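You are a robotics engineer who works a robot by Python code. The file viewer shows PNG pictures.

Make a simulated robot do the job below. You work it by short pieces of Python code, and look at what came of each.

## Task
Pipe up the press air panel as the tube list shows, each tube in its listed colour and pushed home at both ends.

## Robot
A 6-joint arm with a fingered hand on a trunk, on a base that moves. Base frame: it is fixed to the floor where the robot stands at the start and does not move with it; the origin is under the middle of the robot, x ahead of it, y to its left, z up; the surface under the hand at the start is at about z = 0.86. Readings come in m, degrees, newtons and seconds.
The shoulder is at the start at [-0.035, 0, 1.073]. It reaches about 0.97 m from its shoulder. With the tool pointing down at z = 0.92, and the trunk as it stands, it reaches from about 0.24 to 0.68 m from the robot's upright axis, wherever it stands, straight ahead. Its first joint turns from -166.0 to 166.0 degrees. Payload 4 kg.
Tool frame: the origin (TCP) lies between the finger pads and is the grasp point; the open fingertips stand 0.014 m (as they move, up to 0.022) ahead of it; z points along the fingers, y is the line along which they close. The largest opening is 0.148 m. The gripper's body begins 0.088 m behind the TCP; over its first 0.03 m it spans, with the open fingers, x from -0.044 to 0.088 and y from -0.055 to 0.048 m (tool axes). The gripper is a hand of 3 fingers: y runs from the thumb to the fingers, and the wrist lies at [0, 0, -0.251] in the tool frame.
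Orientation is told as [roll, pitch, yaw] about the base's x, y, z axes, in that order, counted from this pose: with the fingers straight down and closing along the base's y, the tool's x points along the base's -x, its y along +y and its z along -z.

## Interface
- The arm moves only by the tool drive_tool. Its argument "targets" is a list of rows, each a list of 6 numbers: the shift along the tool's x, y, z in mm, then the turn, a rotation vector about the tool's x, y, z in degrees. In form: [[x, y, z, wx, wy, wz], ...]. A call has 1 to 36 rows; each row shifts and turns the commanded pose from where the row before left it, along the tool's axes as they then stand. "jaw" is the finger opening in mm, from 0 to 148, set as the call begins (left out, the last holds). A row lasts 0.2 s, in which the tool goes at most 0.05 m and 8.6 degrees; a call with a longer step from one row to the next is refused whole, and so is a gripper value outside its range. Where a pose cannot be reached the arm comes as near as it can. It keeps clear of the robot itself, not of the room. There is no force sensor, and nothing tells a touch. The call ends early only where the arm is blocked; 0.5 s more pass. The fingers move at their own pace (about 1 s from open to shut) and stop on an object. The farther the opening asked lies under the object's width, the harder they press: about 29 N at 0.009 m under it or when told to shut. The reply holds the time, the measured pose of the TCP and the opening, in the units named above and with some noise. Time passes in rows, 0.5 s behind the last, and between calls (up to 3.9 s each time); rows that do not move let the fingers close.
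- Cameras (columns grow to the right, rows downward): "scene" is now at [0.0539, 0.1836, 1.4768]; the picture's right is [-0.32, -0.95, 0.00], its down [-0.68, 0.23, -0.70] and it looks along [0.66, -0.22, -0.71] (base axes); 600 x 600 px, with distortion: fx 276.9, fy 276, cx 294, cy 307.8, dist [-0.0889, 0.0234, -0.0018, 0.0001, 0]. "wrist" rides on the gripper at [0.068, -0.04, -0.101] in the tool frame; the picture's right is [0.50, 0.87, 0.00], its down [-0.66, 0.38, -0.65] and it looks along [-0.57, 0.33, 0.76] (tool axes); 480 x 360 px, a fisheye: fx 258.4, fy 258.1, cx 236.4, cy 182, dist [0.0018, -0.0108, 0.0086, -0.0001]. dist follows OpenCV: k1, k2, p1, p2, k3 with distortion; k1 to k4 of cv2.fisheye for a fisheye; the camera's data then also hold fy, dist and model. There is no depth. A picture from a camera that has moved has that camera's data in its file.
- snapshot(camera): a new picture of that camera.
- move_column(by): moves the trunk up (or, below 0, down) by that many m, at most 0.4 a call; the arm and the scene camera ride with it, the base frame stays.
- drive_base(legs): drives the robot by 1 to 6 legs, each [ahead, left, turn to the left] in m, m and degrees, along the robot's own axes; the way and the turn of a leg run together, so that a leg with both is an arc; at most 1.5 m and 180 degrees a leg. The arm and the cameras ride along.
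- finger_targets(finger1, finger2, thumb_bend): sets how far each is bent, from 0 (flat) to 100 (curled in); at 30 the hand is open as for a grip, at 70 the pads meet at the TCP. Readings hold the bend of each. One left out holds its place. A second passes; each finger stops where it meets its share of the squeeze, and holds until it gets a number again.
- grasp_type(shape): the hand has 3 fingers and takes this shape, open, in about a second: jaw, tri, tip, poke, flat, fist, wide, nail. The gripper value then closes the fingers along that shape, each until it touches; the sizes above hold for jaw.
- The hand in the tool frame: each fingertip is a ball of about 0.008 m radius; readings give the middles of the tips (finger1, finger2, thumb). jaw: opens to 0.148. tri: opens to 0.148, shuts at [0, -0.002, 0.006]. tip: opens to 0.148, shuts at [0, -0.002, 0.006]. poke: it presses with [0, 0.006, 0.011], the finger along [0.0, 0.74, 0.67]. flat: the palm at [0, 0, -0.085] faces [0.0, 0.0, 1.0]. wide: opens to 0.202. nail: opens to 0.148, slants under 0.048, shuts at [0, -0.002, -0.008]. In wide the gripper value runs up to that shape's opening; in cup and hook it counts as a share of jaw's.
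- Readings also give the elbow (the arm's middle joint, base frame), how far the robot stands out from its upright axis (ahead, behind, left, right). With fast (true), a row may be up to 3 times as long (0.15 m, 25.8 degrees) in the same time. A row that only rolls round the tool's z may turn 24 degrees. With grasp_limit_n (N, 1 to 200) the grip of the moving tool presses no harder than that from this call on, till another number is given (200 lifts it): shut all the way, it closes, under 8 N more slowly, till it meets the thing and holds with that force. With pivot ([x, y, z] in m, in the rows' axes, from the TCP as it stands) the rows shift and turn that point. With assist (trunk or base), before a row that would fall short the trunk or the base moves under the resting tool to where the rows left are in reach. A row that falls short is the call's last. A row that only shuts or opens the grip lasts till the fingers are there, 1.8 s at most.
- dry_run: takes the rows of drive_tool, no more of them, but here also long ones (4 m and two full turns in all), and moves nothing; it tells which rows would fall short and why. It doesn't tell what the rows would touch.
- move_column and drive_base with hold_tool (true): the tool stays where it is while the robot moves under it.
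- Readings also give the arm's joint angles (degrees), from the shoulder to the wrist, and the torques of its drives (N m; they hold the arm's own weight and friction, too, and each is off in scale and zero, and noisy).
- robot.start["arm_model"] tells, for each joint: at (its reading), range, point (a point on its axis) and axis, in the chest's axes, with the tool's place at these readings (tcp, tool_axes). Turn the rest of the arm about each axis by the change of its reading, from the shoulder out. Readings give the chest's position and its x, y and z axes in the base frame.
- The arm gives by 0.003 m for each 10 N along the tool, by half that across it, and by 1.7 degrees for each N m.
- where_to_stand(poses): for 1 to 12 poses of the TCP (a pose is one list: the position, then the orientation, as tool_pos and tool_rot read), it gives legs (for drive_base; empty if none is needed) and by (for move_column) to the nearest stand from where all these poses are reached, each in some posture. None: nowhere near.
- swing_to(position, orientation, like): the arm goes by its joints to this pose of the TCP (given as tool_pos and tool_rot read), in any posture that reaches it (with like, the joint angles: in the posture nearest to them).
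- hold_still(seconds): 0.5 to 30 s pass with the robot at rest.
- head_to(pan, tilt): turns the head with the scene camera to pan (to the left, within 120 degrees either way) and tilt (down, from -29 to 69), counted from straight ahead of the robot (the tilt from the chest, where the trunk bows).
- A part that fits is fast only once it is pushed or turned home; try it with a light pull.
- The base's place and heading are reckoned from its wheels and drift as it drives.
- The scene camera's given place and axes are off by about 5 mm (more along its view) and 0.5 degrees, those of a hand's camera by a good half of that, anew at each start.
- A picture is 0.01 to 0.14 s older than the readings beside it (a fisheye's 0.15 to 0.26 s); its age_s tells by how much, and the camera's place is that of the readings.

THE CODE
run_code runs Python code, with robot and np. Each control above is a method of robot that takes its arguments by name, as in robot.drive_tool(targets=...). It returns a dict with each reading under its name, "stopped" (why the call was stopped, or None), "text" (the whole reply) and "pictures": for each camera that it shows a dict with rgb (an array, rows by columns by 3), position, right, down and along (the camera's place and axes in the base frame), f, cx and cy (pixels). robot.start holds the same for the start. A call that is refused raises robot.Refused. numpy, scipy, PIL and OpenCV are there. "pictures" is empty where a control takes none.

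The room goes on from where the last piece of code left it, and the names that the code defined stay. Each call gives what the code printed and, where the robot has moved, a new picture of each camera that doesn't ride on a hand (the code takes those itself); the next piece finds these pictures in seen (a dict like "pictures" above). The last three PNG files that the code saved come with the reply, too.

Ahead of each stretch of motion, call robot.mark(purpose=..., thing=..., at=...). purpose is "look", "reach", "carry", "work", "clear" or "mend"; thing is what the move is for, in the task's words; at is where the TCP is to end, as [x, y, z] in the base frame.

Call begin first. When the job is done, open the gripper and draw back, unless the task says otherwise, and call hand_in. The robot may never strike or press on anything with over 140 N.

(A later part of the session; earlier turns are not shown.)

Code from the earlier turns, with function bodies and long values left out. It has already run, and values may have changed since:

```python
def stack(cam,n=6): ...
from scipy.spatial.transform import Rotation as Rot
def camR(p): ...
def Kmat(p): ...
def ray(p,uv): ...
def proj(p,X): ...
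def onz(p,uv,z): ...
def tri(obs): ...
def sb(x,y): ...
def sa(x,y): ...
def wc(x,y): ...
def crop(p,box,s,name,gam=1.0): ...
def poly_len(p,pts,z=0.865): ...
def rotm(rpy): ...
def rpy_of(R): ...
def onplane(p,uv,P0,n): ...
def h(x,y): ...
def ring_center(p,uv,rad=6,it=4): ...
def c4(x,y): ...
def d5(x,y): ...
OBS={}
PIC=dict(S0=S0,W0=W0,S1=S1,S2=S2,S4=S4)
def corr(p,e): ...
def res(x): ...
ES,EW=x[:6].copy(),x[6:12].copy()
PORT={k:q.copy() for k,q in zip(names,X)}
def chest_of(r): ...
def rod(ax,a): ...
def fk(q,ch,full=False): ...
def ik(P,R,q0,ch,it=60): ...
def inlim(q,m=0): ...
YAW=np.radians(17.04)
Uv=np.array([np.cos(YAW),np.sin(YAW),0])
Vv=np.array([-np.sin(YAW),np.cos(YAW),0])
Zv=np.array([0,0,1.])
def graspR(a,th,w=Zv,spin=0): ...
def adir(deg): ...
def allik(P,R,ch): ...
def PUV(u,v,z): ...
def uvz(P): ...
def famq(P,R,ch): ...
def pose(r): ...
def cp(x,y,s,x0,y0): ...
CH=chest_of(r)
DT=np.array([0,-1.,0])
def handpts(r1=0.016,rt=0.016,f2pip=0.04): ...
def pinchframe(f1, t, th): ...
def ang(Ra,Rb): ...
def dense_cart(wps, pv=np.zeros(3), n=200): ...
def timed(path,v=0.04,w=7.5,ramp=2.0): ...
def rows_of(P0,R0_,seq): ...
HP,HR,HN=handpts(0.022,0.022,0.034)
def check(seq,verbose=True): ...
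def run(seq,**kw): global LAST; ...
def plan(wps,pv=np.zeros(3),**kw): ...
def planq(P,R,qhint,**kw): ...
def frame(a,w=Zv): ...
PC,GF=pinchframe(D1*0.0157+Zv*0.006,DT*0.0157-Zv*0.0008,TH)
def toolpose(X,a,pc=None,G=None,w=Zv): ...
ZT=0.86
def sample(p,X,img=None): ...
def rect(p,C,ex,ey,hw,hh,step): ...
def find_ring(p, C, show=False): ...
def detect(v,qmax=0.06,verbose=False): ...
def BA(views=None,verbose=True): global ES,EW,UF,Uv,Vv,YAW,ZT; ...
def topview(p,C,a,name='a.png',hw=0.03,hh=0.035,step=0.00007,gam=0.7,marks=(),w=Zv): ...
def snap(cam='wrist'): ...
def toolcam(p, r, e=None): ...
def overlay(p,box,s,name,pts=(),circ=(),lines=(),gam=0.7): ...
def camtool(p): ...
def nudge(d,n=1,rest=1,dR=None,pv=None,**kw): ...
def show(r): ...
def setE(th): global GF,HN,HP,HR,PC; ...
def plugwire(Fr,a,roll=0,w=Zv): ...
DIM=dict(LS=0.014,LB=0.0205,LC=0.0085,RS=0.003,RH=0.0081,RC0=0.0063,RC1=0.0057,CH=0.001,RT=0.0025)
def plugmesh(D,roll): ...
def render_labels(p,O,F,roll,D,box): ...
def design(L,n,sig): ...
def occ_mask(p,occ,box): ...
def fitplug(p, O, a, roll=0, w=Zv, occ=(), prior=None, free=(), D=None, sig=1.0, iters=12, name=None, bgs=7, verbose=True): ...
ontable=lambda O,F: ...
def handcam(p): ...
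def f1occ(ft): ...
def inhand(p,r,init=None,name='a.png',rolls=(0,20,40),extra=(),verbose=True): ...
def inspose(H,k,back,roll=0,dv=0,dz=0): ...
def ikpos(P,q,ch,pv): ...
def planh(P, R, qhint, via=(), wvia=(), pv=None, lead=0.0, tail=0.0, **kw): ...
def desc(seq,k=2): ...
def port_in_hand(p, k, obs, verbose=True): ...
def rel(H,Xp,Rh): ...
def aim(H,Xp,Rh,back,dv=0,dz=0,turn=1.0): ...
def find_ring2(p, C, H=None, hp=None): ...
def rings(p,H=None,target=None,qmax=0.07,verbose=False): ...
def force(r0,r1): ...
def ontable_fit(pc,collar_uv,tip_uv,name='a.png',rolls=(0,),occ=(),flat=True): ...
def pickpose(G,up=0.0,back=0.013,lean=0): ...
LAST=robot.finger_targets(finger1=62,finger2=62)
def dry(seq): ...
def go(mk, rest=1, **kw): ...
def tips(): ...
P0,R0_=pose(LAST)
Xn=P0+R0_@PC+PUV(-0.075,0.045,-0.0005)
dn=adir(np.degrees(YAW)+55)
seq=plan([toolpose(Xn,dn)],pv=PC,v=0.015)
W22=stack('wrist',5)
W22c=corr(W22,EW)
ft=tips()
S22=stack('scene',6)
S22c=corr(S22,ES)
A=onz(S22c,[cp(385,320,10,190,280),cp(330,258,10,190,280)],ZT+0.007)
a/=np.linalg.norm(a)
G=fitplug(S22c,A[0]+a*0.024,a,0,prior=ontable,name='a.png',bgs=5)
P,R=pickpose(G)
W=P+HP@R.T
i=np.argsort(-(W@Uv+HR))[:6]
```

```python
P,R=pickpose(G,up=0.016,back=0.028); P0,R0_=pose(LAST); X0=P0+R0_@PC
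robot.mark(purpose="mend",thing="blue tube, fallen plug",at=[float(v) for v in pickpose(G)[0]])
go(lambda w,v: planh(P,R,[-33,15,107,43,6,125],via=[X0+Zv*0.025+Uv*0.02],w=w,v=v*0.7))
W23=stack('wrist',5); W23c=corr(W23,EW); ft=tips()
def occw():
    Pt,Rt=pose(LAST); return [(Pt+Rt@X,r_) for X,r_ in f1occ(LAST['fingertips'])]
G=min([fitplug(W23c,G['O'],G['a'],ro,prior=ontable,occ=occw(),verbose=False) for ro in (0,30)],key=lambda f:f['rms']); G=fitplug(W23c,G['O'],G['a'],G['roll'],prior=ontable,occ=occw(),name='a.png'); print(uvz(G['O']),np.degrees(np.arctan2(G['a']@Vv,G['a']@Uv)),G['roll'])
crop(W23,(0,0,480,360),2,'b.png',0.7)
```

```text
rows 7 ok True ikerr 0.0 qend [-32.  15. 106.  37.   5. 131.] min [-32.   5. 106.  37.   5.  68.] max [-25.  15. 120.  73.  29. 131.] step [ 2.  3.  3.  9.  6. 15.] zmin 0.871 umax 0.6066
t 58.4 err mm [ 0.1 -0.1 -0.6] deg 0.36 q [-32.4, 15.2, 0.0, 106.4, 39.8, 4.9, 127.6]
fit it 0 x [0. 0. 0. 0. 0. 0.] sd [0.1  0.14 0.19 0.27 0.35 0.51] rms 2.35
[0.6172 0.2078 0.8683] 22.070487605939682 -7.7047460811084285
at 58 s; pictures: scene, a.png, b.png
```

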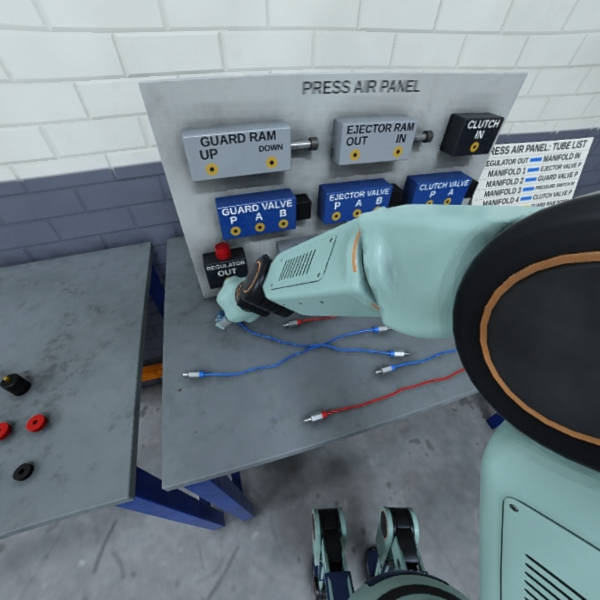

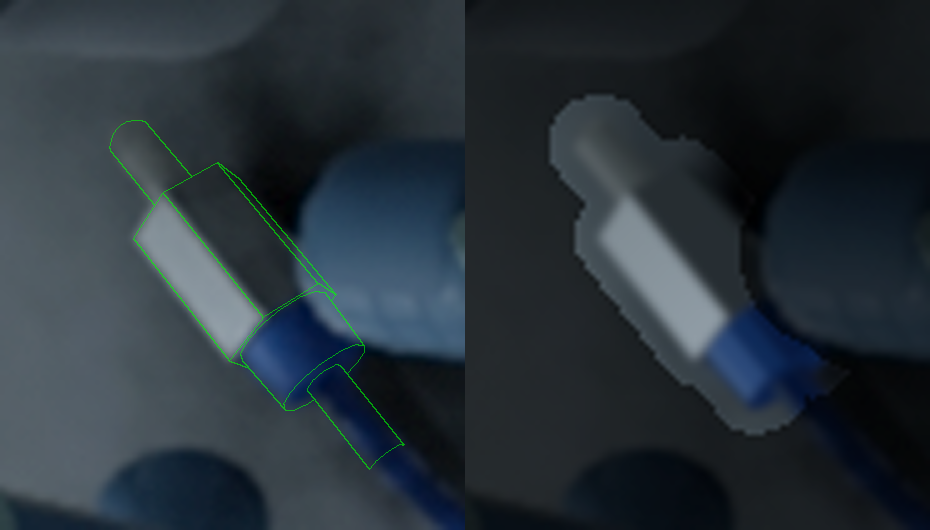

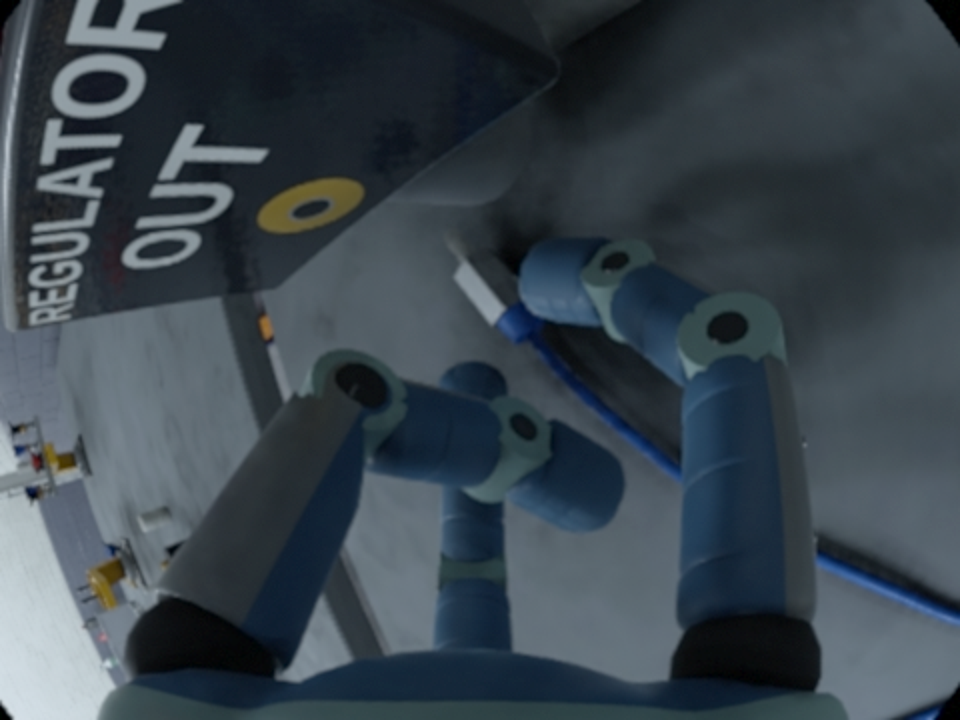

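```python
def cam2read(p):
    # offset of the tool reading from the camera-derived pose
    return pose(LAST)[0]-camtool(p)[0]
off=cam2read(W23); print(off*1000)
G2=dict(G); G2['a']=adir(np.degrees(YAW)+24)
P,R=pickpose(G2,up=-0.002,back=0.013); P1,_=pickpose(G2,up=0.006,back=0.015); off[2]=0
RB=LAST
seq=plan([(P1+off,R),(P+off,R)],v=0.012); check(seq); print(dry(seq)); run(seq+[seq[-1]]); print('F',force(RB,LAST),tips()[:2,2]-ZT)
Wt=stack('wrist',3); crop(Wt,(180,100,320,230),5,'b.png',0.6)
```

```text
[-0.5031  1.5026  0.3932]
rows 5 ok True ikerr 0.0 qend [-33.  18. 104.  20.   3. 149.] min [-33.  15. 104.  14.   3. 128.] max [-32.  18. 106.  40.   5. 155.] step [ 0.  1.  1. 15.  1. 16.] zmin 0.8588 umax 0.619
True
t 60.2 err mm [1.  0.8 3.3] deg 0.18 q [-33.3, 18.2, 0.0, 104.2, 20.2, 3.0, 149.2]
F [  4.    0.9 -11.9] [0.0077 0.0069]
at 60 s; pictures: scene, b.png
```

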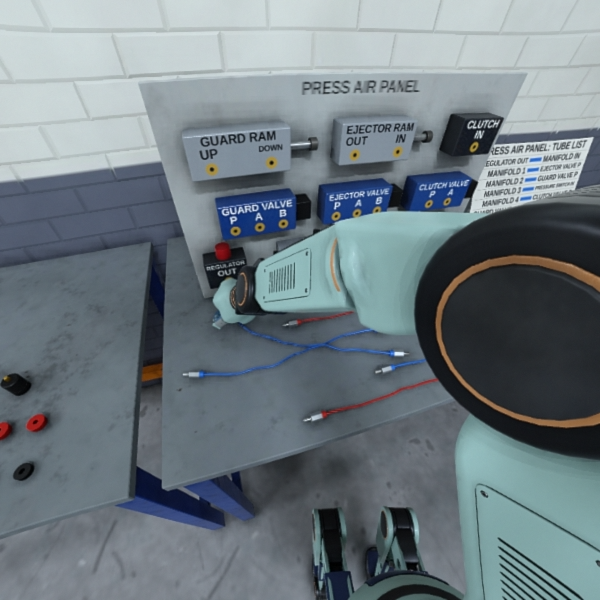

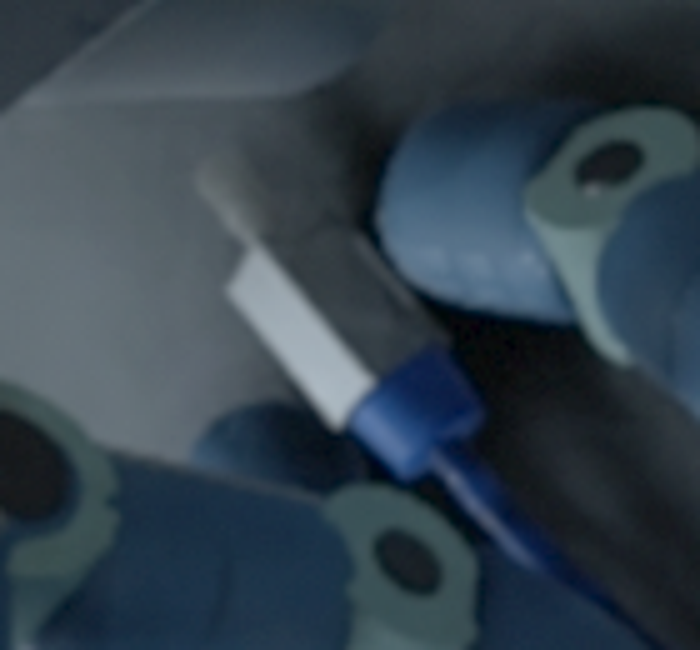

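```python
def loosefit(p,r,init=None,name='a.png'):
    ft=np.array(r['fingertips']); mid=(ft[0]+ft[1])/2; q=handcam(p)
    def prior(O,F):
        d=F.T@(mid-O); return np.array([(d[2]-0.0007)/0.0005,(F[:,0]@GF[:,2])/0.02])
    Pt,Rt=camtool(p); O,a_=Rt.T@(init['O']-Pt),Rt.T@init['a']
    f=fitplug(q,O,a_,init['roll'],w=GF[:,2],occ=f1occ(ft),prior=prior,name=name,verbose=False); g=GF.T@f['a']
    print('pinch in plug frame mm',(f['F'].T@(mid-f['O'])*1000).round(1),'yaw',np.degrees(np.arctan2(g[1],g[0])).round(1),'rms',round(f['rms'],1)); return f
loosefit(Wt,LAST,G,'b.png'); show(LAST)
LAST=robot.finger_targets(finger1=78,finger2=78); show(LAST); print('F',force(RB,LAST),tips()[:2,2]-ZT)
LAST=robot.hold_still(seconds=0.5); show(LAST); print('F',force(RB,LAST),tips()[:2,2]-ZT)
W24=stack('wrist',6); H=inhand(W24,LAST)
```

```text
pinch in plug frame mm [-14.9  -0.7  -0.3] yaw -1.7 rms 3.2
60.2 fingers [62.0, 62.0, 100.0] [[0.0189, 0.0106, 0.0071], [-0.0201, 0.0116, 0.0072], [-0.0001, 0.0276, -0.0385]] 0.0364
61.0 fingers [66.0, 66.0, 100.0] [[0.0148, 0.0072, 0.006], [-0.0142, 0.005, 0.0072], [-0.0001, 0.0276, -0.0385]] 0.0364
F [-1.6 -0.9  1.2] [0.0083 0.009 ]
61.6 fingers [66.0, 66.0, 100.0] [[0.0148, 0.0072, 0.006], [-0.0141, 0.0048, 0.0077], [-0.0001, 0.0276, -0.0385]] 0.0364
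F [ 0.5 -0.2 -0.8] [0.0084 0.0089]
fit it 0 x [0. 0. 0. 0. 0. 0.] sd [0.09 0.1  0.16 0.3  0.35 0.34] rms 3.45
pinch in plug frame mm [-14.1  -0.1   0.3] yaw,pitch [-4.7  0.9] roll 54 tip(G) [30.  -2.5  1. ] rms 3.4
at 62 s; pictures: scene, b.png, a.png
```

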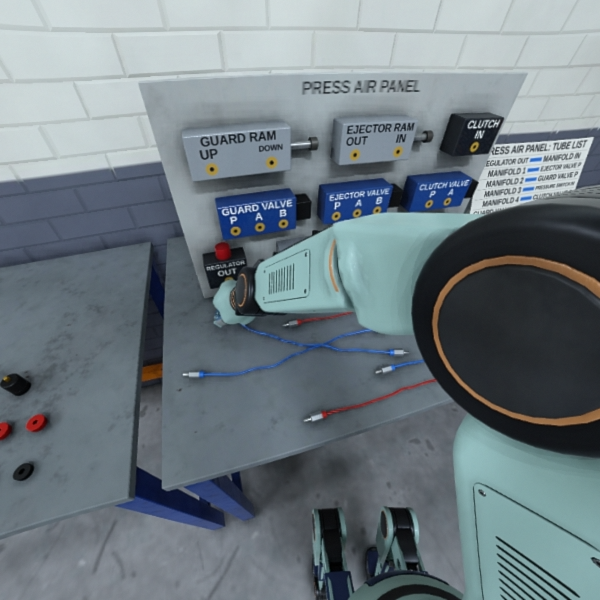

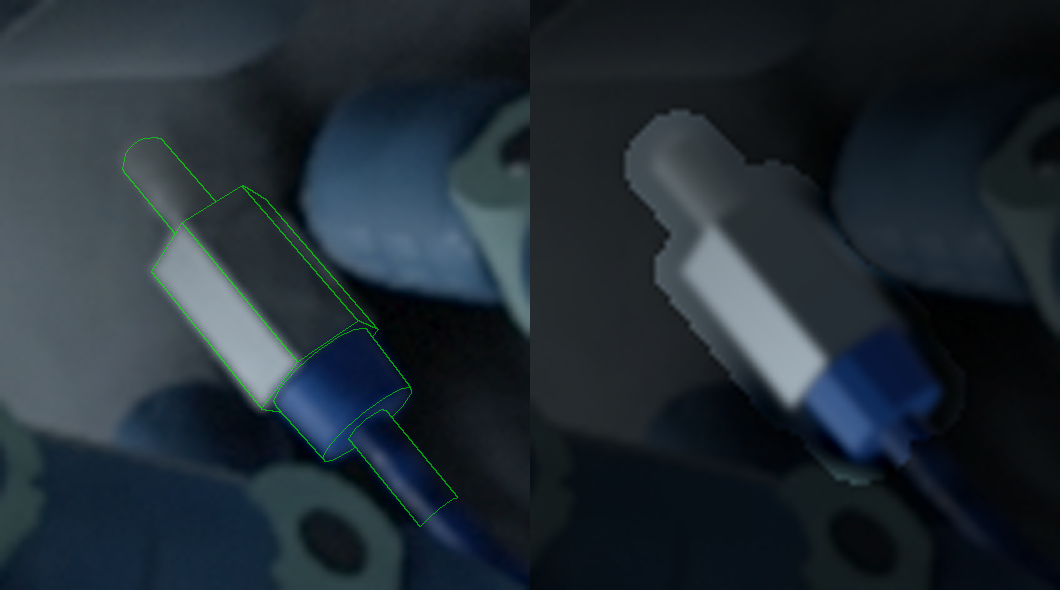

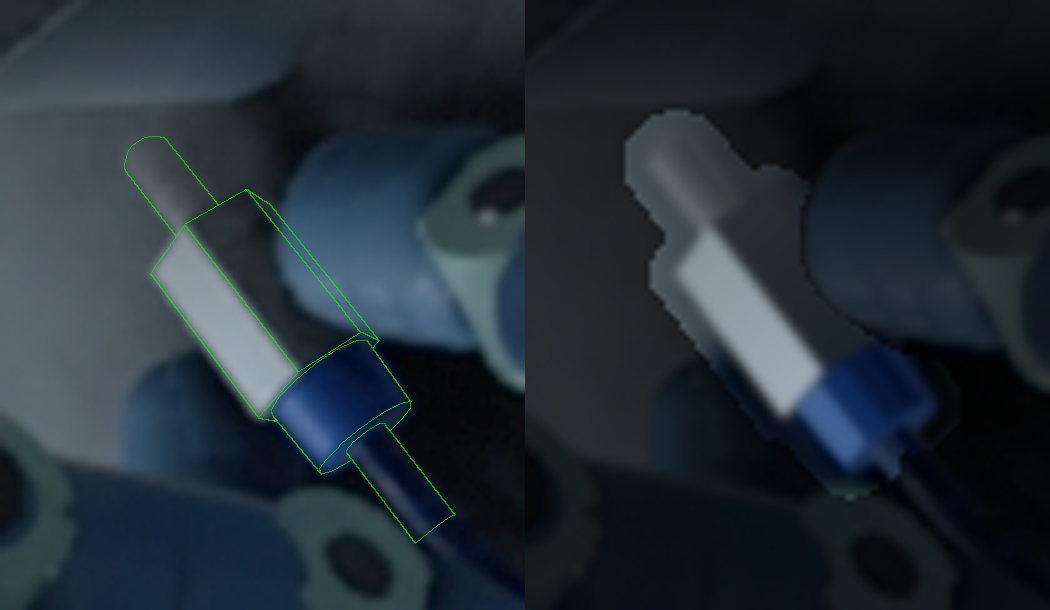

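```python
P,R=inspose(H,'REG',0.025); P0,R0_=pose(LAST); X0=P0+R0_@PC
print(allik(P,R,CH), allik(*toolpose(PUV(0.55,0.30,0.92),adir(np.degrees(YAW)+35)),CH))
mk=lambda w,v: planh(P,R,[-43,10,103,128,-29,62],via=[X0+Zv*0.015-Uv*0.015,PUV(0.555,0.25,0.915),PUV(0.545,0.305,0.93),PUV(0.54,0.24,0.944)],wvia=[[85,6,90]],w=w,v=v*0.75)
seq=mk(7.5,0.04); check(seq); desc(seq,1)
```

```text
[array([ -41.,    8.,  108.,  -61.,   22., -113.]), array([-41.,   8., 108., 119., -22.,  67.])] [array([-44.,  13., 105.,   1.,   9., 167.]), array([ -44.,   13.,  105., -179.,   -9.,  -13.])]
rows 12 ok True ikerr 0.0 qend [-41.   8. 108. 119. -22.  67.] min [-42.   5. 104.  20. -22.  67.] max [-33.  18. 114. 119.   6. 149.] step [ 2.  3.  3. 16.  7. 15.] zmin 0.8643 umax 0.6147
[0.601 0.203 0.874] az 24 el 0 roll 1
[0.586 0.207 0.888] az 25 el 0 roll 2
[0.57  0.225 0.902] az 27 el 2 roll 4
[0.557 0.247 0.914] az 29 el 3 roll 5
[0.549 0.273 0.921] az 30 el 4 roll 7
[0.545 0.3   0.927] az 31 el 6 roll 8
[0.543 0.285 0.938] az 27 el 6 roll 9
[0.54  0.258 0.943] az 22 el 5 roll 7
[0.542 0.23  0.944] az 17 el 3 roll 5
[0.551 0.205 0.944] az 11 el 1 roll 3
[0.561 0.188 0.943] az 6 el 0 roll 1
[0.565 0.183 0.943] az 5 el -1 roll 0
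[0.565 0.183 0.943] az 5 el -1 roll 0
at 62 s; pictures: none, as the robot has not moved
```

```python
robot.mark(purpose="carry",thing="blue tube to REGULATOR OUT",at=[float(v) for v in P])
go(mk); show(LAST)
W25=stack('wrist',6); H=inhand(W25,LAST,H); o=rings(W25,H,'REG'); Xp,Rh,Ph=port_in_hand(W25,'REG',o); rel(H,Xp,Rh)
PIC['W25']=W25; OBS['W25']=o
```

```text
rows 12 ok True ikerr 0.0 qend [-41.   8. 108. 119. -22.  67.] min [-42.   5. 104.  20. -22.  67.] max [-33.  18. 114. 119.   6. 149.] step [ 2.  3.  3. 16.  7. 15.] zmin 0.8643 umax 0.6147
t 64.4 err mm [ 0.3 -0.2 -1.5] deg 0.24 q [-41.3, 7.9, 0.0, 107.8, 118.4, -21.7, 67.9]
64.4 fingers [66.0, 66.0, 99.0] [[0.0148, 0.0072, 0.006], [-0.0141, 0.0048, 0.0077], [-0.0001, 0.0276, -0.0385]] 0.0364
fit it 0 x [0. 0. 0. 0. 0. 0.] sd [0.08 0.16 0.22 0.32 0.42 0.42] rms 4.17
pinch in plug frame mm [-14.   -0.3   1. ] yaw,pitch [-7.2  1.7] roll 57 tip(G) [29.8 -3.6  0.6] rms 4.2
  REG [-1.3  0.8] q 0.029 r 9.7 True
rings ['REG'] cam shift uvz mm [-0.6  0.6  0. ] res px [-0.    0.02]
tip-port uvz mm [-26.6  -1.1  -1.4] yaw,pitch [-2.5  0.9]
at 64 s; pictures: scene, a.png
```

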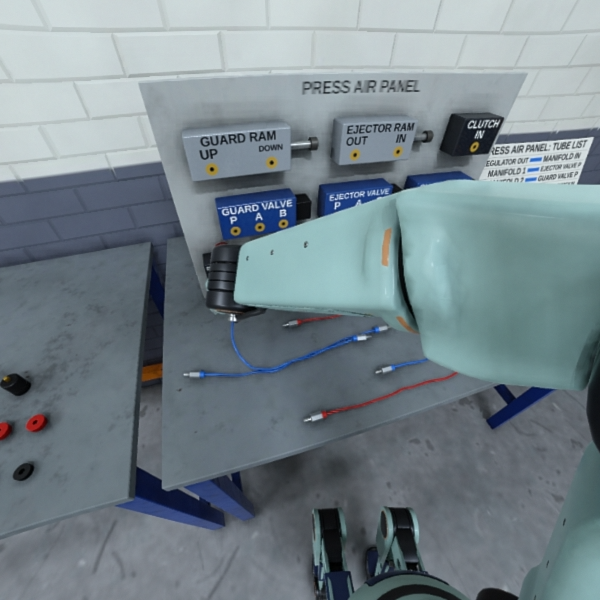

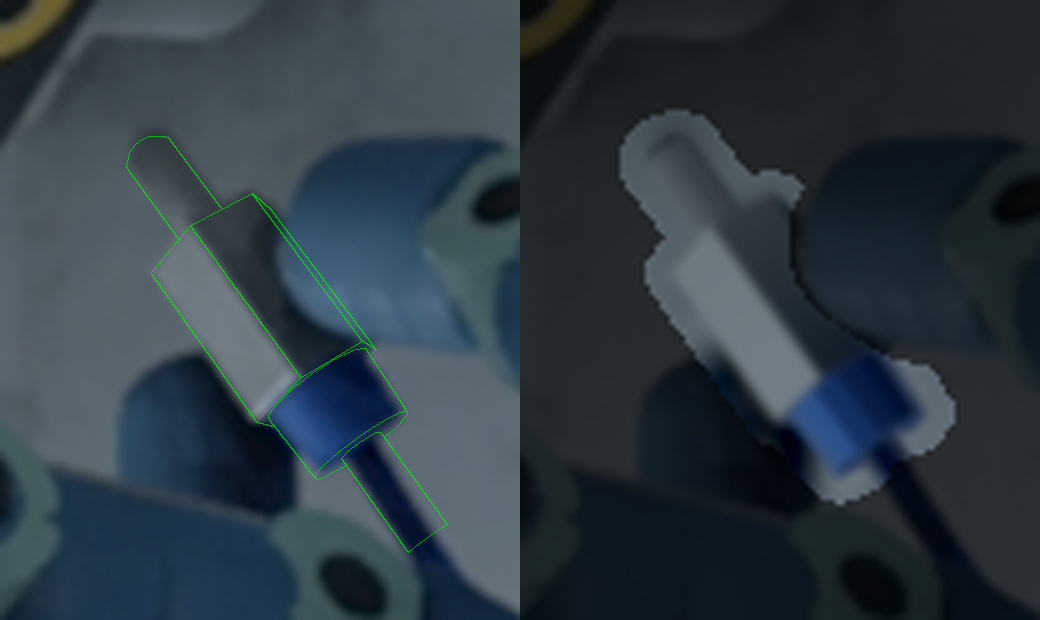

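```python
def look(k,name='a.png',n=6,depth=None):
    global H,Xp,Rh,Ph,WL
    WL=stack('wrist',n); o=rings(WL,H,k)
    if not o: o={}; print('no ring')
    Xp,Rh,Ph=port_in_hand(WL,k,o) if o else (lambda Pc,Rc:(Rc.T@(PORT[k]-Pc),Rc,Pc))(*camtool(WL))
    # hide what is inside the port from the fit
    inn=(H['tip']-Xp)@(Rh.T@Uv)
    extra=[(H['tip']-H['a']*s,0.006) for s in np.arange(0,min(inn+0.002,0.012),0.002)] if inn>-0.001 else []
    H=inhand(WL,LAST,H,name=name,extra=extra,verbose=False); return rel(H,Xp,Rh)
robot.mark(purpose="work",thing="blue tube into REGULATOR OUT",at=[float(v) for v in aim(H,Xp,Rh,-0.014)[0]])
seq=plan([aim(H,Xp,Rh,0.012,dz=-0.0003),aim(H,Xp,Rh,0.003,dz=-0.0003)],v=0.012); run(seq+[seq[-1]]); RB=LAST
e=look('REG','b.png')
seq=plan([aim(H,Xp,Rh,-0.003,dz=-0.0003)],v=0.003); run(seq+[seq[-1]]); print('F',force(RB,LAST)); show(LAST)
e=look('REG')
```

```text
t 65.8 err mm [-0.3 -0.7  0.1] deg 0.19 q [-39.1, 10.6, 0.0, 102.6, 130.8, -20.6, 52.5]
  REG [-0.7 -1.6] q 0.053 r 9.92 True
rings ['REG'] cam shift uvz mm [0.4 1.  0.8] res px [-0.02  0.01]
pinch in plug frame mm [-13.6   1.4  -1. ] yaw,pitch [-8.2  3.3] roll 55 tip(G) [29.  -5.7  3.4] rms 4.3
tip-port uvz mm [-3.6 -2.7  3.2] yaw,pitch [-1.1  1.5]
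t 67.3 err mm [0.5 0.5 1.3] deg 0.3 q [-38.5, 11.8, 0.0, 100.3, 137.7, -21.3, 44.7]
F [ 0.3 -0.1  1.2]
67.3 fingers [66.0, 66.0, 99.0] [[0.0138, 0.0081, 0.0058], [-0.0141, 0.0048, 0.0077], [-0.0001, 0.0276, -0.0385]] 0.0357
  REG [-2.4  1.5] q 0.048 r 9.48 True
rings ['REG'] cam shift uvz mm [-0.9  1.   0.4] res px [-0.01  0.02]
pinch in plug frame mm [-13.9   0.1   1.5] yaw,pitch [-8.9  7.8] roll 56 tip(G) [29.1 -4.3  2.9] rms 4.0
tip-port uvz mm [ 2.6  1.1 -0.9] yaw,pitch [-0.7  4.7]
at 67 s; pictures: scene, b.png, a.png
```

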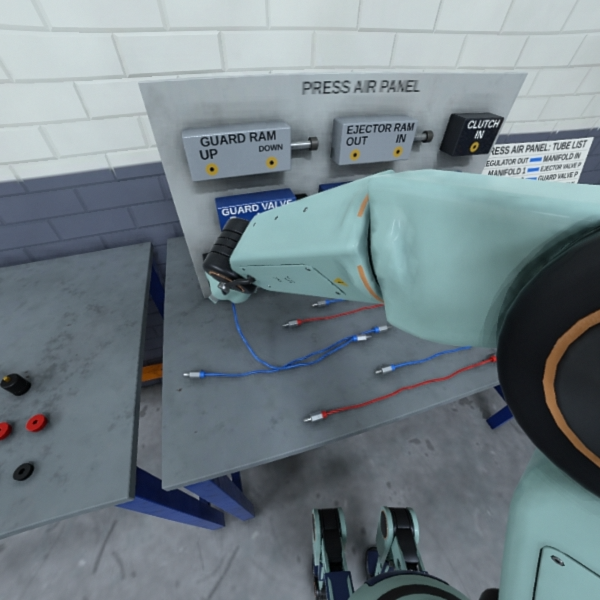

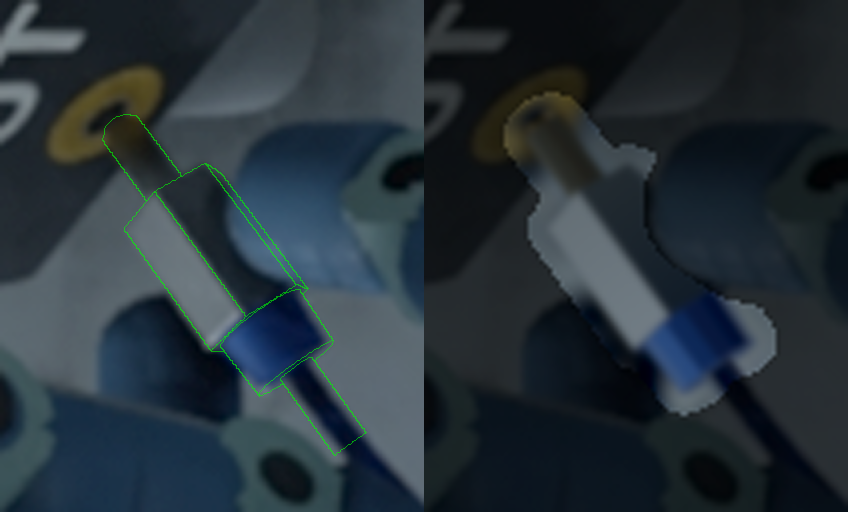

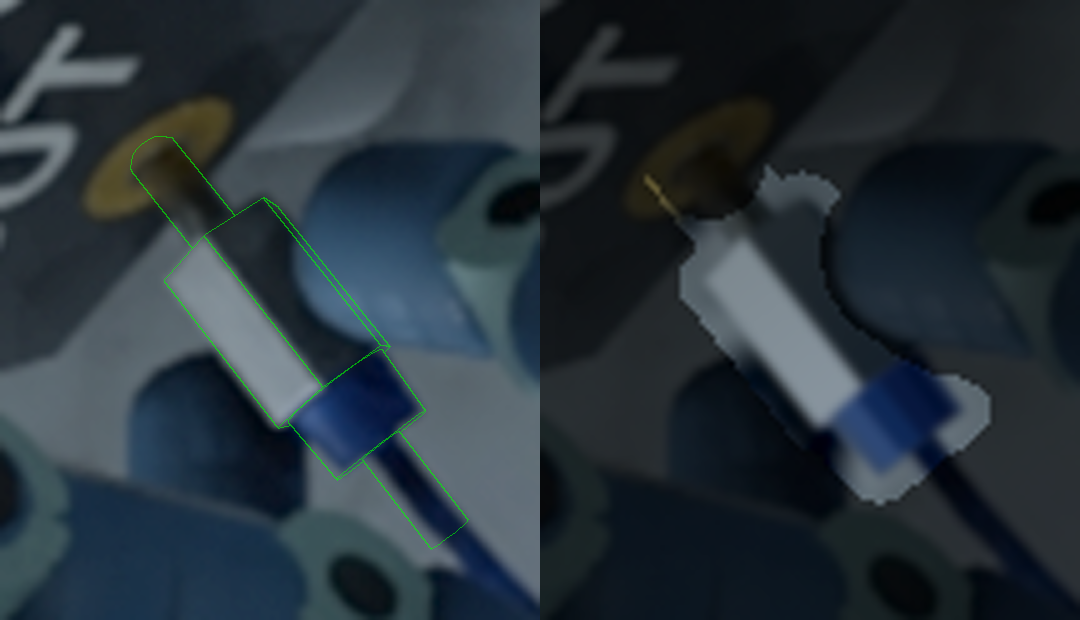

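```python
def track(p,r,H,name=None,extra=(),Hd=None,sd=0.0003):
    ft=np.array(r['fingertips']); q=handcam(p); Hd=Hd or H; c=Hd['O']-Hd['a']*0.014; d=c-q['position']; dist=np.linalg.norm(d)
    prior=lambda O,F: np.array([(np.linalg.norm(O-F[:,0]*0.014-q['position'])-dist)/sd*3])
    f=fitplug(q,H['O'],H['a'],H['roll'],w=GF[:,2],occ=f1occ(ft)+list(extra),prior=prior,name=name,verbose=False)
    f['tip']=f['O']+f['a']*DIM['LS']; g=GF.T@f['a']
    print('grip point moved mm',(GF.T@(f['O']-f['a']*0.014-c)*1000).round(1),'yaw,pitch',np.degrees([np.arctan2(g[1],g[0]),np.arcsin(g[2])]).round(1),'roll',round(f['roll']%60),'rms',round(f['rms'],1))
    return f
H0=inhand(W25,dict(fingertips=[[0.0148, 0.0072, 0.006], [-0.0141, 0.0048, 0.0077]]),H,name=None,verbose=False)
def look(k,name='a.png',n=6):
    global H,Xp,Rh,Ph,WL
    WL=stack('wrist',n); o=rings(WL,H,k)
    Xp,Rh,Ph=port_in_hand(WL,k,o) if o else (lambda Pc,Rc:(Rc.T@(PORT[k]-Pc),Rc,Pc))(*camtool(WL))
    inn=(H['tip']-Xp)@(Rh.T@Uv)
    extra=[(H['tip']-H['a']*s,0.006) for s in np.arange(0,min(inn+0.002,0.012),0.002)] if inn>-0.001 else []
    H=track(WL,LAST,H,name=name,extra=extra,Hd=H0); return rel(H,Xp,Rh)
e=look('REG')
def push(d,turn=1.0,dv=0,dz=0,v=0.003):
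    # advance along the port axis, turning about the tip to straighten the plug
    P0,R0_=pose(LAST); Uh=Rh.T@Uv; dR=Rot.from_rotvec(np.cross(H['a'],Uh)*turn).as_matrix(); T=H['tip']+Rh.T@(Uv*d+Vv*dv+Zv*dz)
    seq=plan([(P0+R0_@(T-dR@H['tip']),R0_@dR)],v=v,ramp=1); run(seq+[seq[-1]]); print('F',force(RB,LAST),LAST['fingertips'][:2])
push(0.003); e=look('REG')
```

```text
pinch in plug frame mm [-14.   -0.5   1.5] yaw,pitch [-7.7  2.1] roll 56 tip(G) [29.9 -3.7  0.3] rms 4.2
  REG [-2.4  1.5] q 0.05 r 9.5 True
rings ['REG'] cam shift uvz mm [-0.8  1.   0.4] res px [-0.01  0.02]
grip point moved mm [-0.5 -0.1 -0.2] yaw,pitch [-8.9  7.8] roll 56 rms 3.8
tip-port uvz mm [ 2.6  1.1 -0.9] yaw,pitch [-0.7  4.7]
t 68.3 err mm [-1.4 -0.1 -0.8] deg 0.6 q [-37.4, 13.4, 0.0, 94.7, 154.1, -27.5, 28.3]
F [ 0.4 -0.2  2.5] [[0.0129, 0.0097, 0.0063], [-0.0141, 0.0048, 0.0077]]
  REG [-2.8  1.4] q 0.073 r 9.5 True
rings ['REG'] cam shift uvz mm [-0.7  1.2  0.7] res px [-0.01  0.02]
grip point moved mm [-2.  -0.2 -1.3] yaw,pitch [-8.1 11. ] roll 54 rms 4.5
tip-port uvz mm [ 3.1  0.8 -0.7] yaw,pitch [0.9 2.6]
at 68 s; pictures: scene, a.png
```

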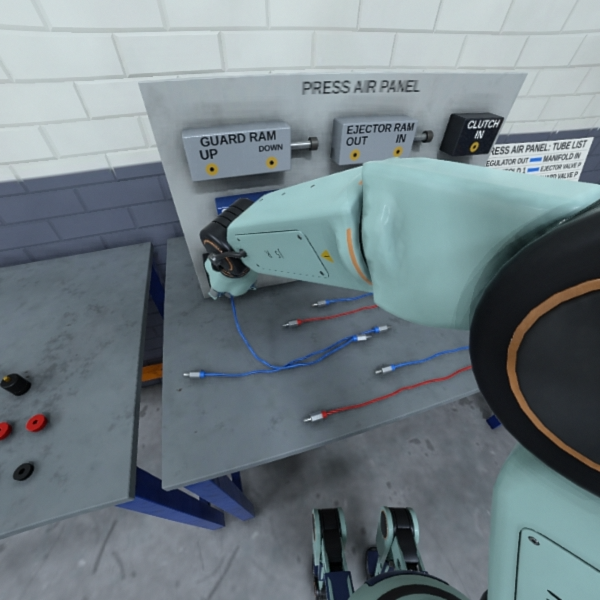

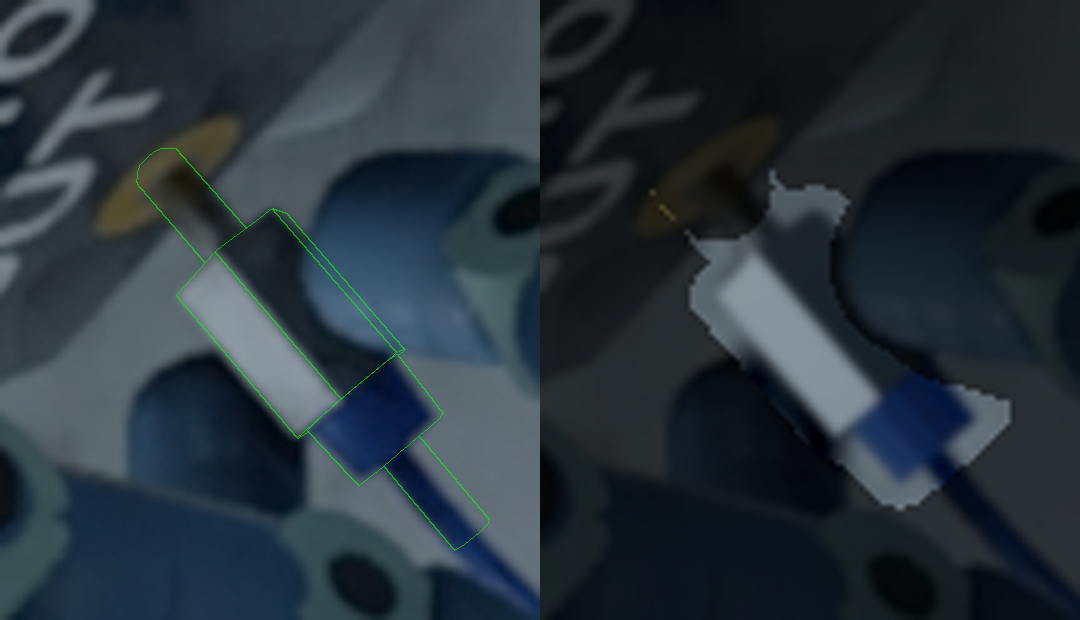

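```python
crop(WL,(180,100,320,230),6,'b.png',0.6)
LAST=robot.finger_targets(finger1=78,finger2=78); show(LAST); print('F',force(RB,LAST))
e=look('REG'); crop(WL,(180,100,320,230),6,'c.png',0.6)
```

```text
69.3 fingers [67.0, 68.0, 100.0] [[0.0124, 0.006, 0.0052], [-0.0117, 0.0008, 0.0055], [-0.0001, 0.0276, -0.0385]] 0.0354
F [ 1.4 -0.1  3.4]
  REG [-2.7  0.3] q 0.082 r 9.44 True
rings ['REG'] cam shift uvz mm [-0.5  1.6  1. ] res px [-0.02  0.02]
grip point moved mm [-0.4 -1.  -0.8] yaw,pitch [-13.6  10.8] roll 37 rms 4.7
tip-port uvz mm [ 4.6 -2.1 -0.5] yaw,pitch [-4.6  2.3]
at 69 s; pictures: scene, b.png, a.png, c.png
```

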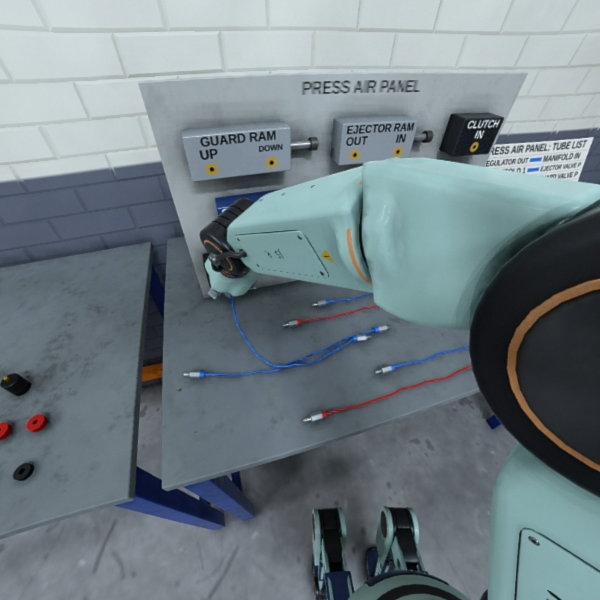

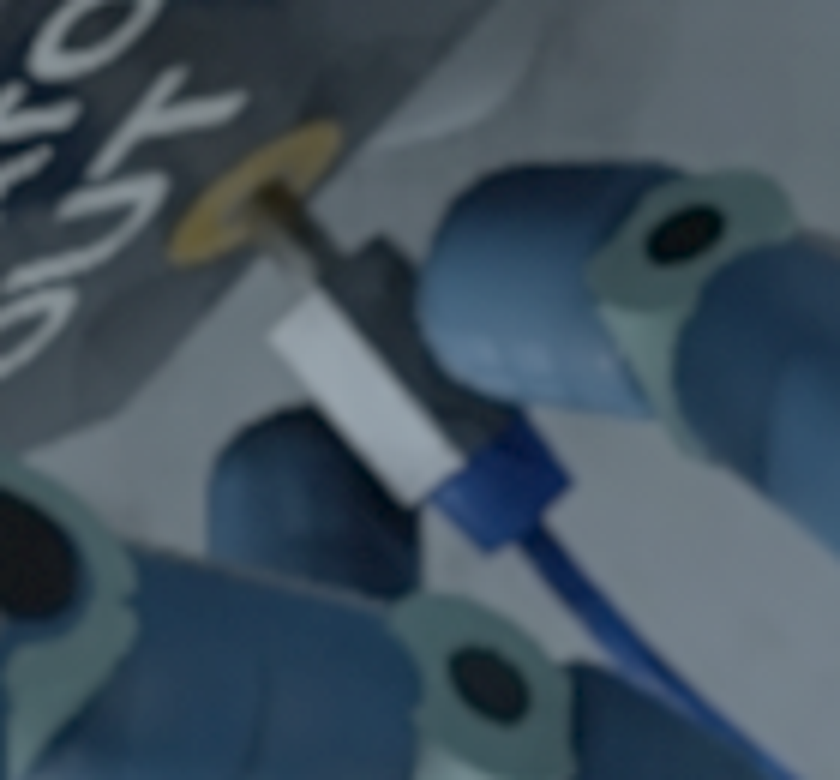

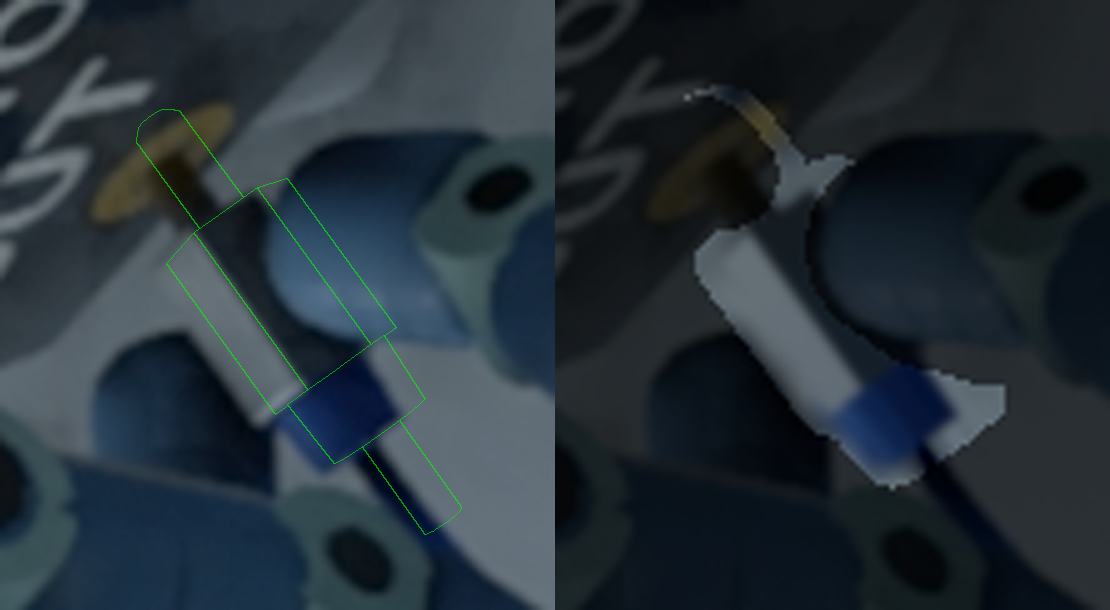

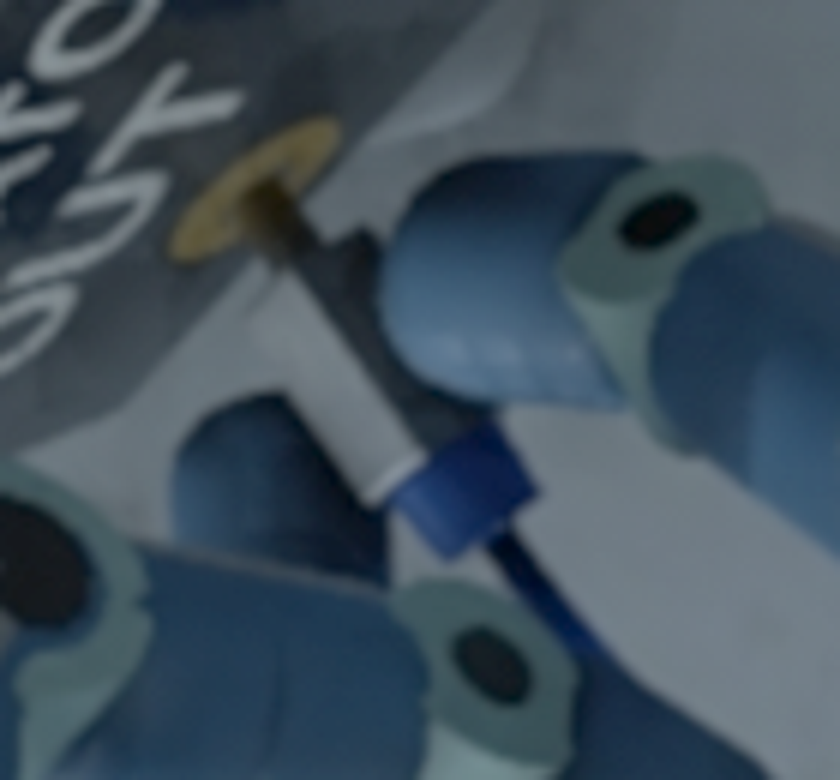

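```python
def fit_in_port(p,r,Xp,Rh,inits,name='a.png',sd_axis=0.0005):
    # plug whose axis passes through the port mouth
    ft=np.array(r['fingertips']); q=handcam(p); Uh=Rh.T@Uv; best=None
    def prior(O,F): d=F.T@(Xp-O); return np.array([d[1]/sd_axis*3,d[2]/sd_axis*3])
    for dep,yw,pt,ro in inits:
        a_=Rh.T@(Uv+Vv*np.tan(np.radians(yw))+Zv*np.tan(np.radians(pt))); a_/=np.linalg.norm(a_); O=Xp+a_*(dep-0.014)
        extra=[(Xp+a_*s,0.006) for s in np.arange(0.001,0.016,0.002)]
        f=fitplug(q,O,a_,ro,w=GF[:,2],occ=f1occ(ft)+extra,prior=prior,verbose=False,iters=8); f['extra']=extra
        if best is None or f['rms']<best['rms']: best=f
    f=fitplug(q,best['O'],best['a'],best['roll'],w=GF[:,2],occ=f1occ(ft)+best['extra'],prior=prior,verbose=False,name=name); f['tip']=f['O']+f['a']*DIM['LS']
    mid=(ft[0]+ft[1])/2; g=GF.T@f['a']
    print('pinch in plug frame',(f['F'].T@(mid-f['O'])*1000).round(1),'in-hand yaw,pitch',np.degrees([np.arctan2(g[1],g[0]),np.arcsin(g[2])]).round(1),'roll',round(f['roll']%60),'rms',round(f['rms'],1)); return f
H=fit_in_port(WL,LAST,Xp,Rh,[(0.005,yw,pt,-5) for yw in (-5,0) for pt in (-5,0)]); rel(H,Xp,Rh)
W=Ph+HP@Rh.T; i=np.argsort(-(W@Uv+HR))[:5]; print([(HN[j],uvz(W[j]).round(3),float(HR[j])) for j in i]); print(uvz(Rh@GF[:,0]))
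crop(WL,(0,0,480,360),2,'b.png',0.6)
```

```text
pinch in plug frame [-11.7  -0.5   2.6] in-hand yaw,pitch [-11.3   6.8] roll 57 rms 4.3
tip-port uvz mm [3.9 0.3 0. ] yaw,pitch [-2.3 -1.7]
[('f21', array([0.604, 0.184, 1.005]), 0.0105), ('f13', array([0.596, 0.166, 0.942]), 0.008), ('t3', array([0.591, 0.201, 0.943]), 0.008), ('cam', array([0.595, 0.11 , 1.06 ]), 0.001), ('cam', array([0.593, 0.093, 1.082]), 0.001)]
[ 0.9771  0.1543 -0.1466]
at 69 s; pictures: a.png, b.png
```

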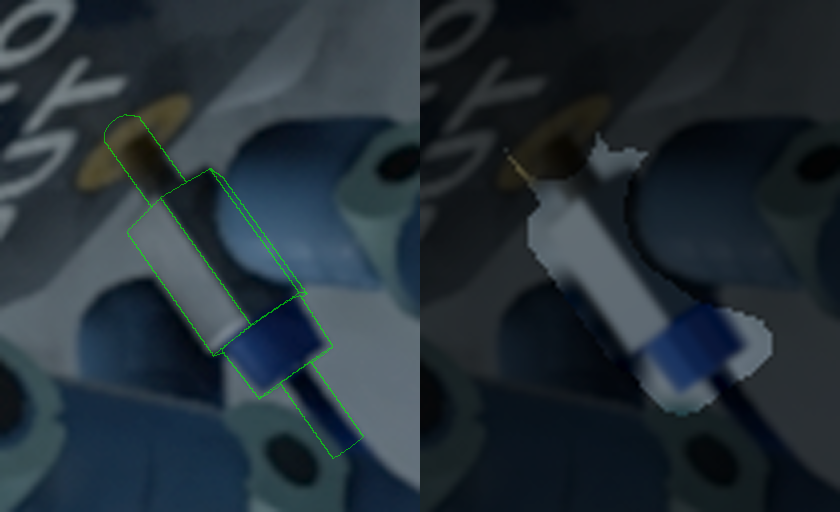

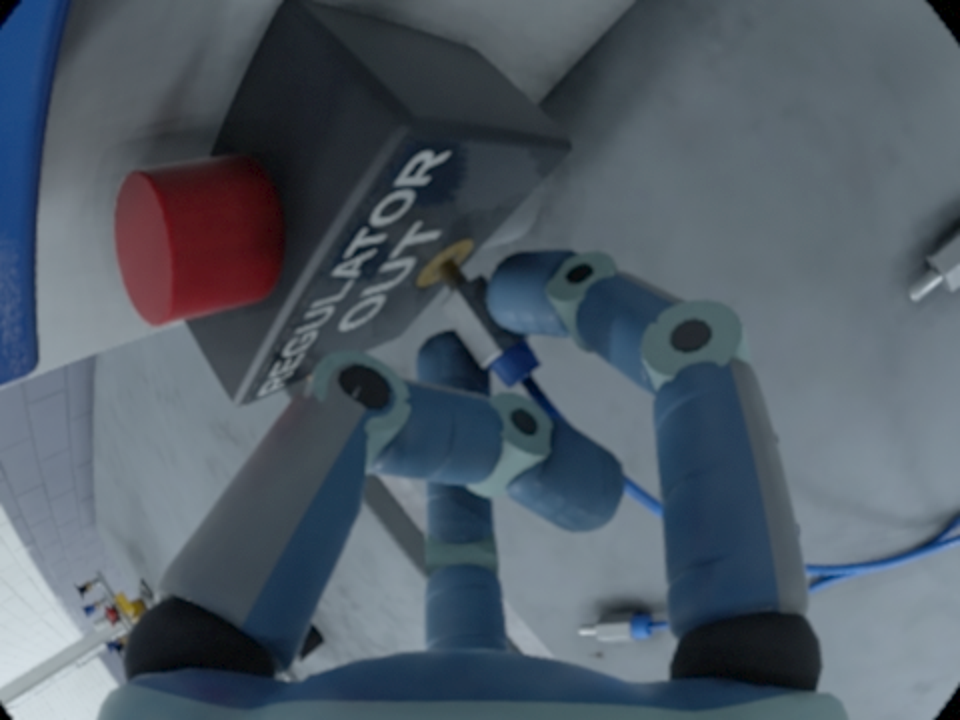

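```python
hq=handcam(WL); print('thumb pip',onplane(hq,(365/2,385/2),np.array([0.009,0,0]),np.array([1.,0,0])),'dip',onplane(hq,(523/2,421/2),np.array([0.008,0,0]),np.array([1.,0,0])))
def lookin(k,name='a.png'):
    global H,Xp,Rh,Ph,WL
    WL=stack('wrist',6); o=rings(WL,H,k)
    Xp,Rh,Ph=port_in_hand(WL,k,o,False) if o else (lambda Pc,Rc:(Rc.T@(PORT[k]-Pc),Rc,Pc))(*camtool(WL))
    a_=uvz(Rh@H['a']); dep=(H['tip']-Xp)@(Rh.T@Uv); yw,pt=np.degrees(a_[1:])
    H=fit_in_port(WL,LAST,Xp,Rh,[(dep,yw,pt,H['roll']),(dep-0.002,yw,pt,H['roll']),(dep,0,0,H['roll'])],name); return rel(H,Xp,Rh)
nudge(PUV(0.0025,-0.0008,-0.001),n=2,rest=1); print('F',force(RB,LAST),LAST['fingertips'][:2]); e=lookin('REG')
```

```text
thumb pip [[ 0.009  -0.0265 -0.0399]] dip [[ 0.008   0.007  -0.0319]]
t 69.9 err mm [ 0.1  0.4 -0.3] deg 0.14 q [-37.2, 13.8, 0.0, 94.2, 154.4, -27.5, 27.8]
F [ 2.2 -1.3  2.9] [[0.0124, 0.006, 0.0052], [-0.0117, 0.0008, 0.0055]]
pinch in plug frame [-12.2  -0.9   2.6] in-hand yaw,pitch [-12.5  11.9] roll 59 rms 4.8
tip-port uvz mm [ 8.4 -1.6 -0.3] yaw,pitch [-3.3  3.6]
at 70 s; pictures: scene, a.png
```

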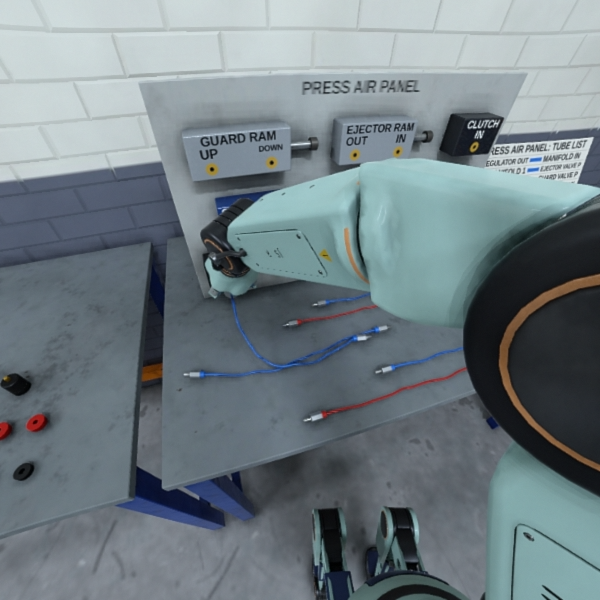

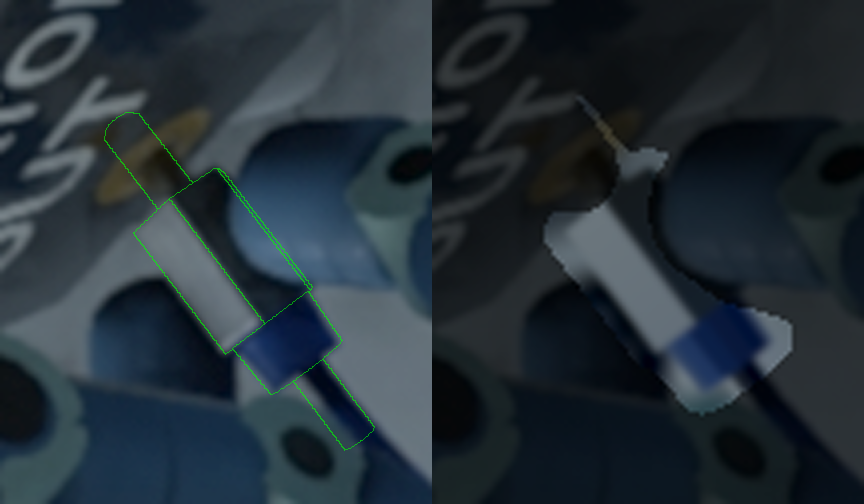

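```python
HP[9]=DT*0.027-Zv*0.04; HP[10]=DT*-0.007-Zv*0.032; HP[11]=DT*-0.028-Zv*0.0385
for i,nm in enumerate(('a.png','b.png')):
    nudge(PUV(0.0035,0,0.0),n=2,rest=1); print('F',force(RB,LAST),LAST['fingertips'][:2])
    WL=stack('wrist',6); crop(WL,(180,100,320,230),6,nm,0.6)
    if force(RB,LAST)[0]>12: break
```

```text
t 70.8 err mm [-0.2 -2.4  0.9] deg 0.14 q [-37.1, 14.2, 0.0, 93.5, 154.9, -27.8, 27.3]
F [ 2.8 -0.2  3.3] [[0.0119, 0.0065, 0.005], [-0.0117, 0.0008, 0.0055]]
t 71.6 err mm [-0.1  1.4  1.5] deg 0.1 q [-36.9, 14.5, 0.0, 92.8, 155.4, -28.0, 26.6]
F [ 4.8  0.9 -2.3] [[0.0125, 0.0049, 0.0037], [-0.011, 0.0009, 0.0049]]
at 72 s; pictures: scene, a.png, b.png
```

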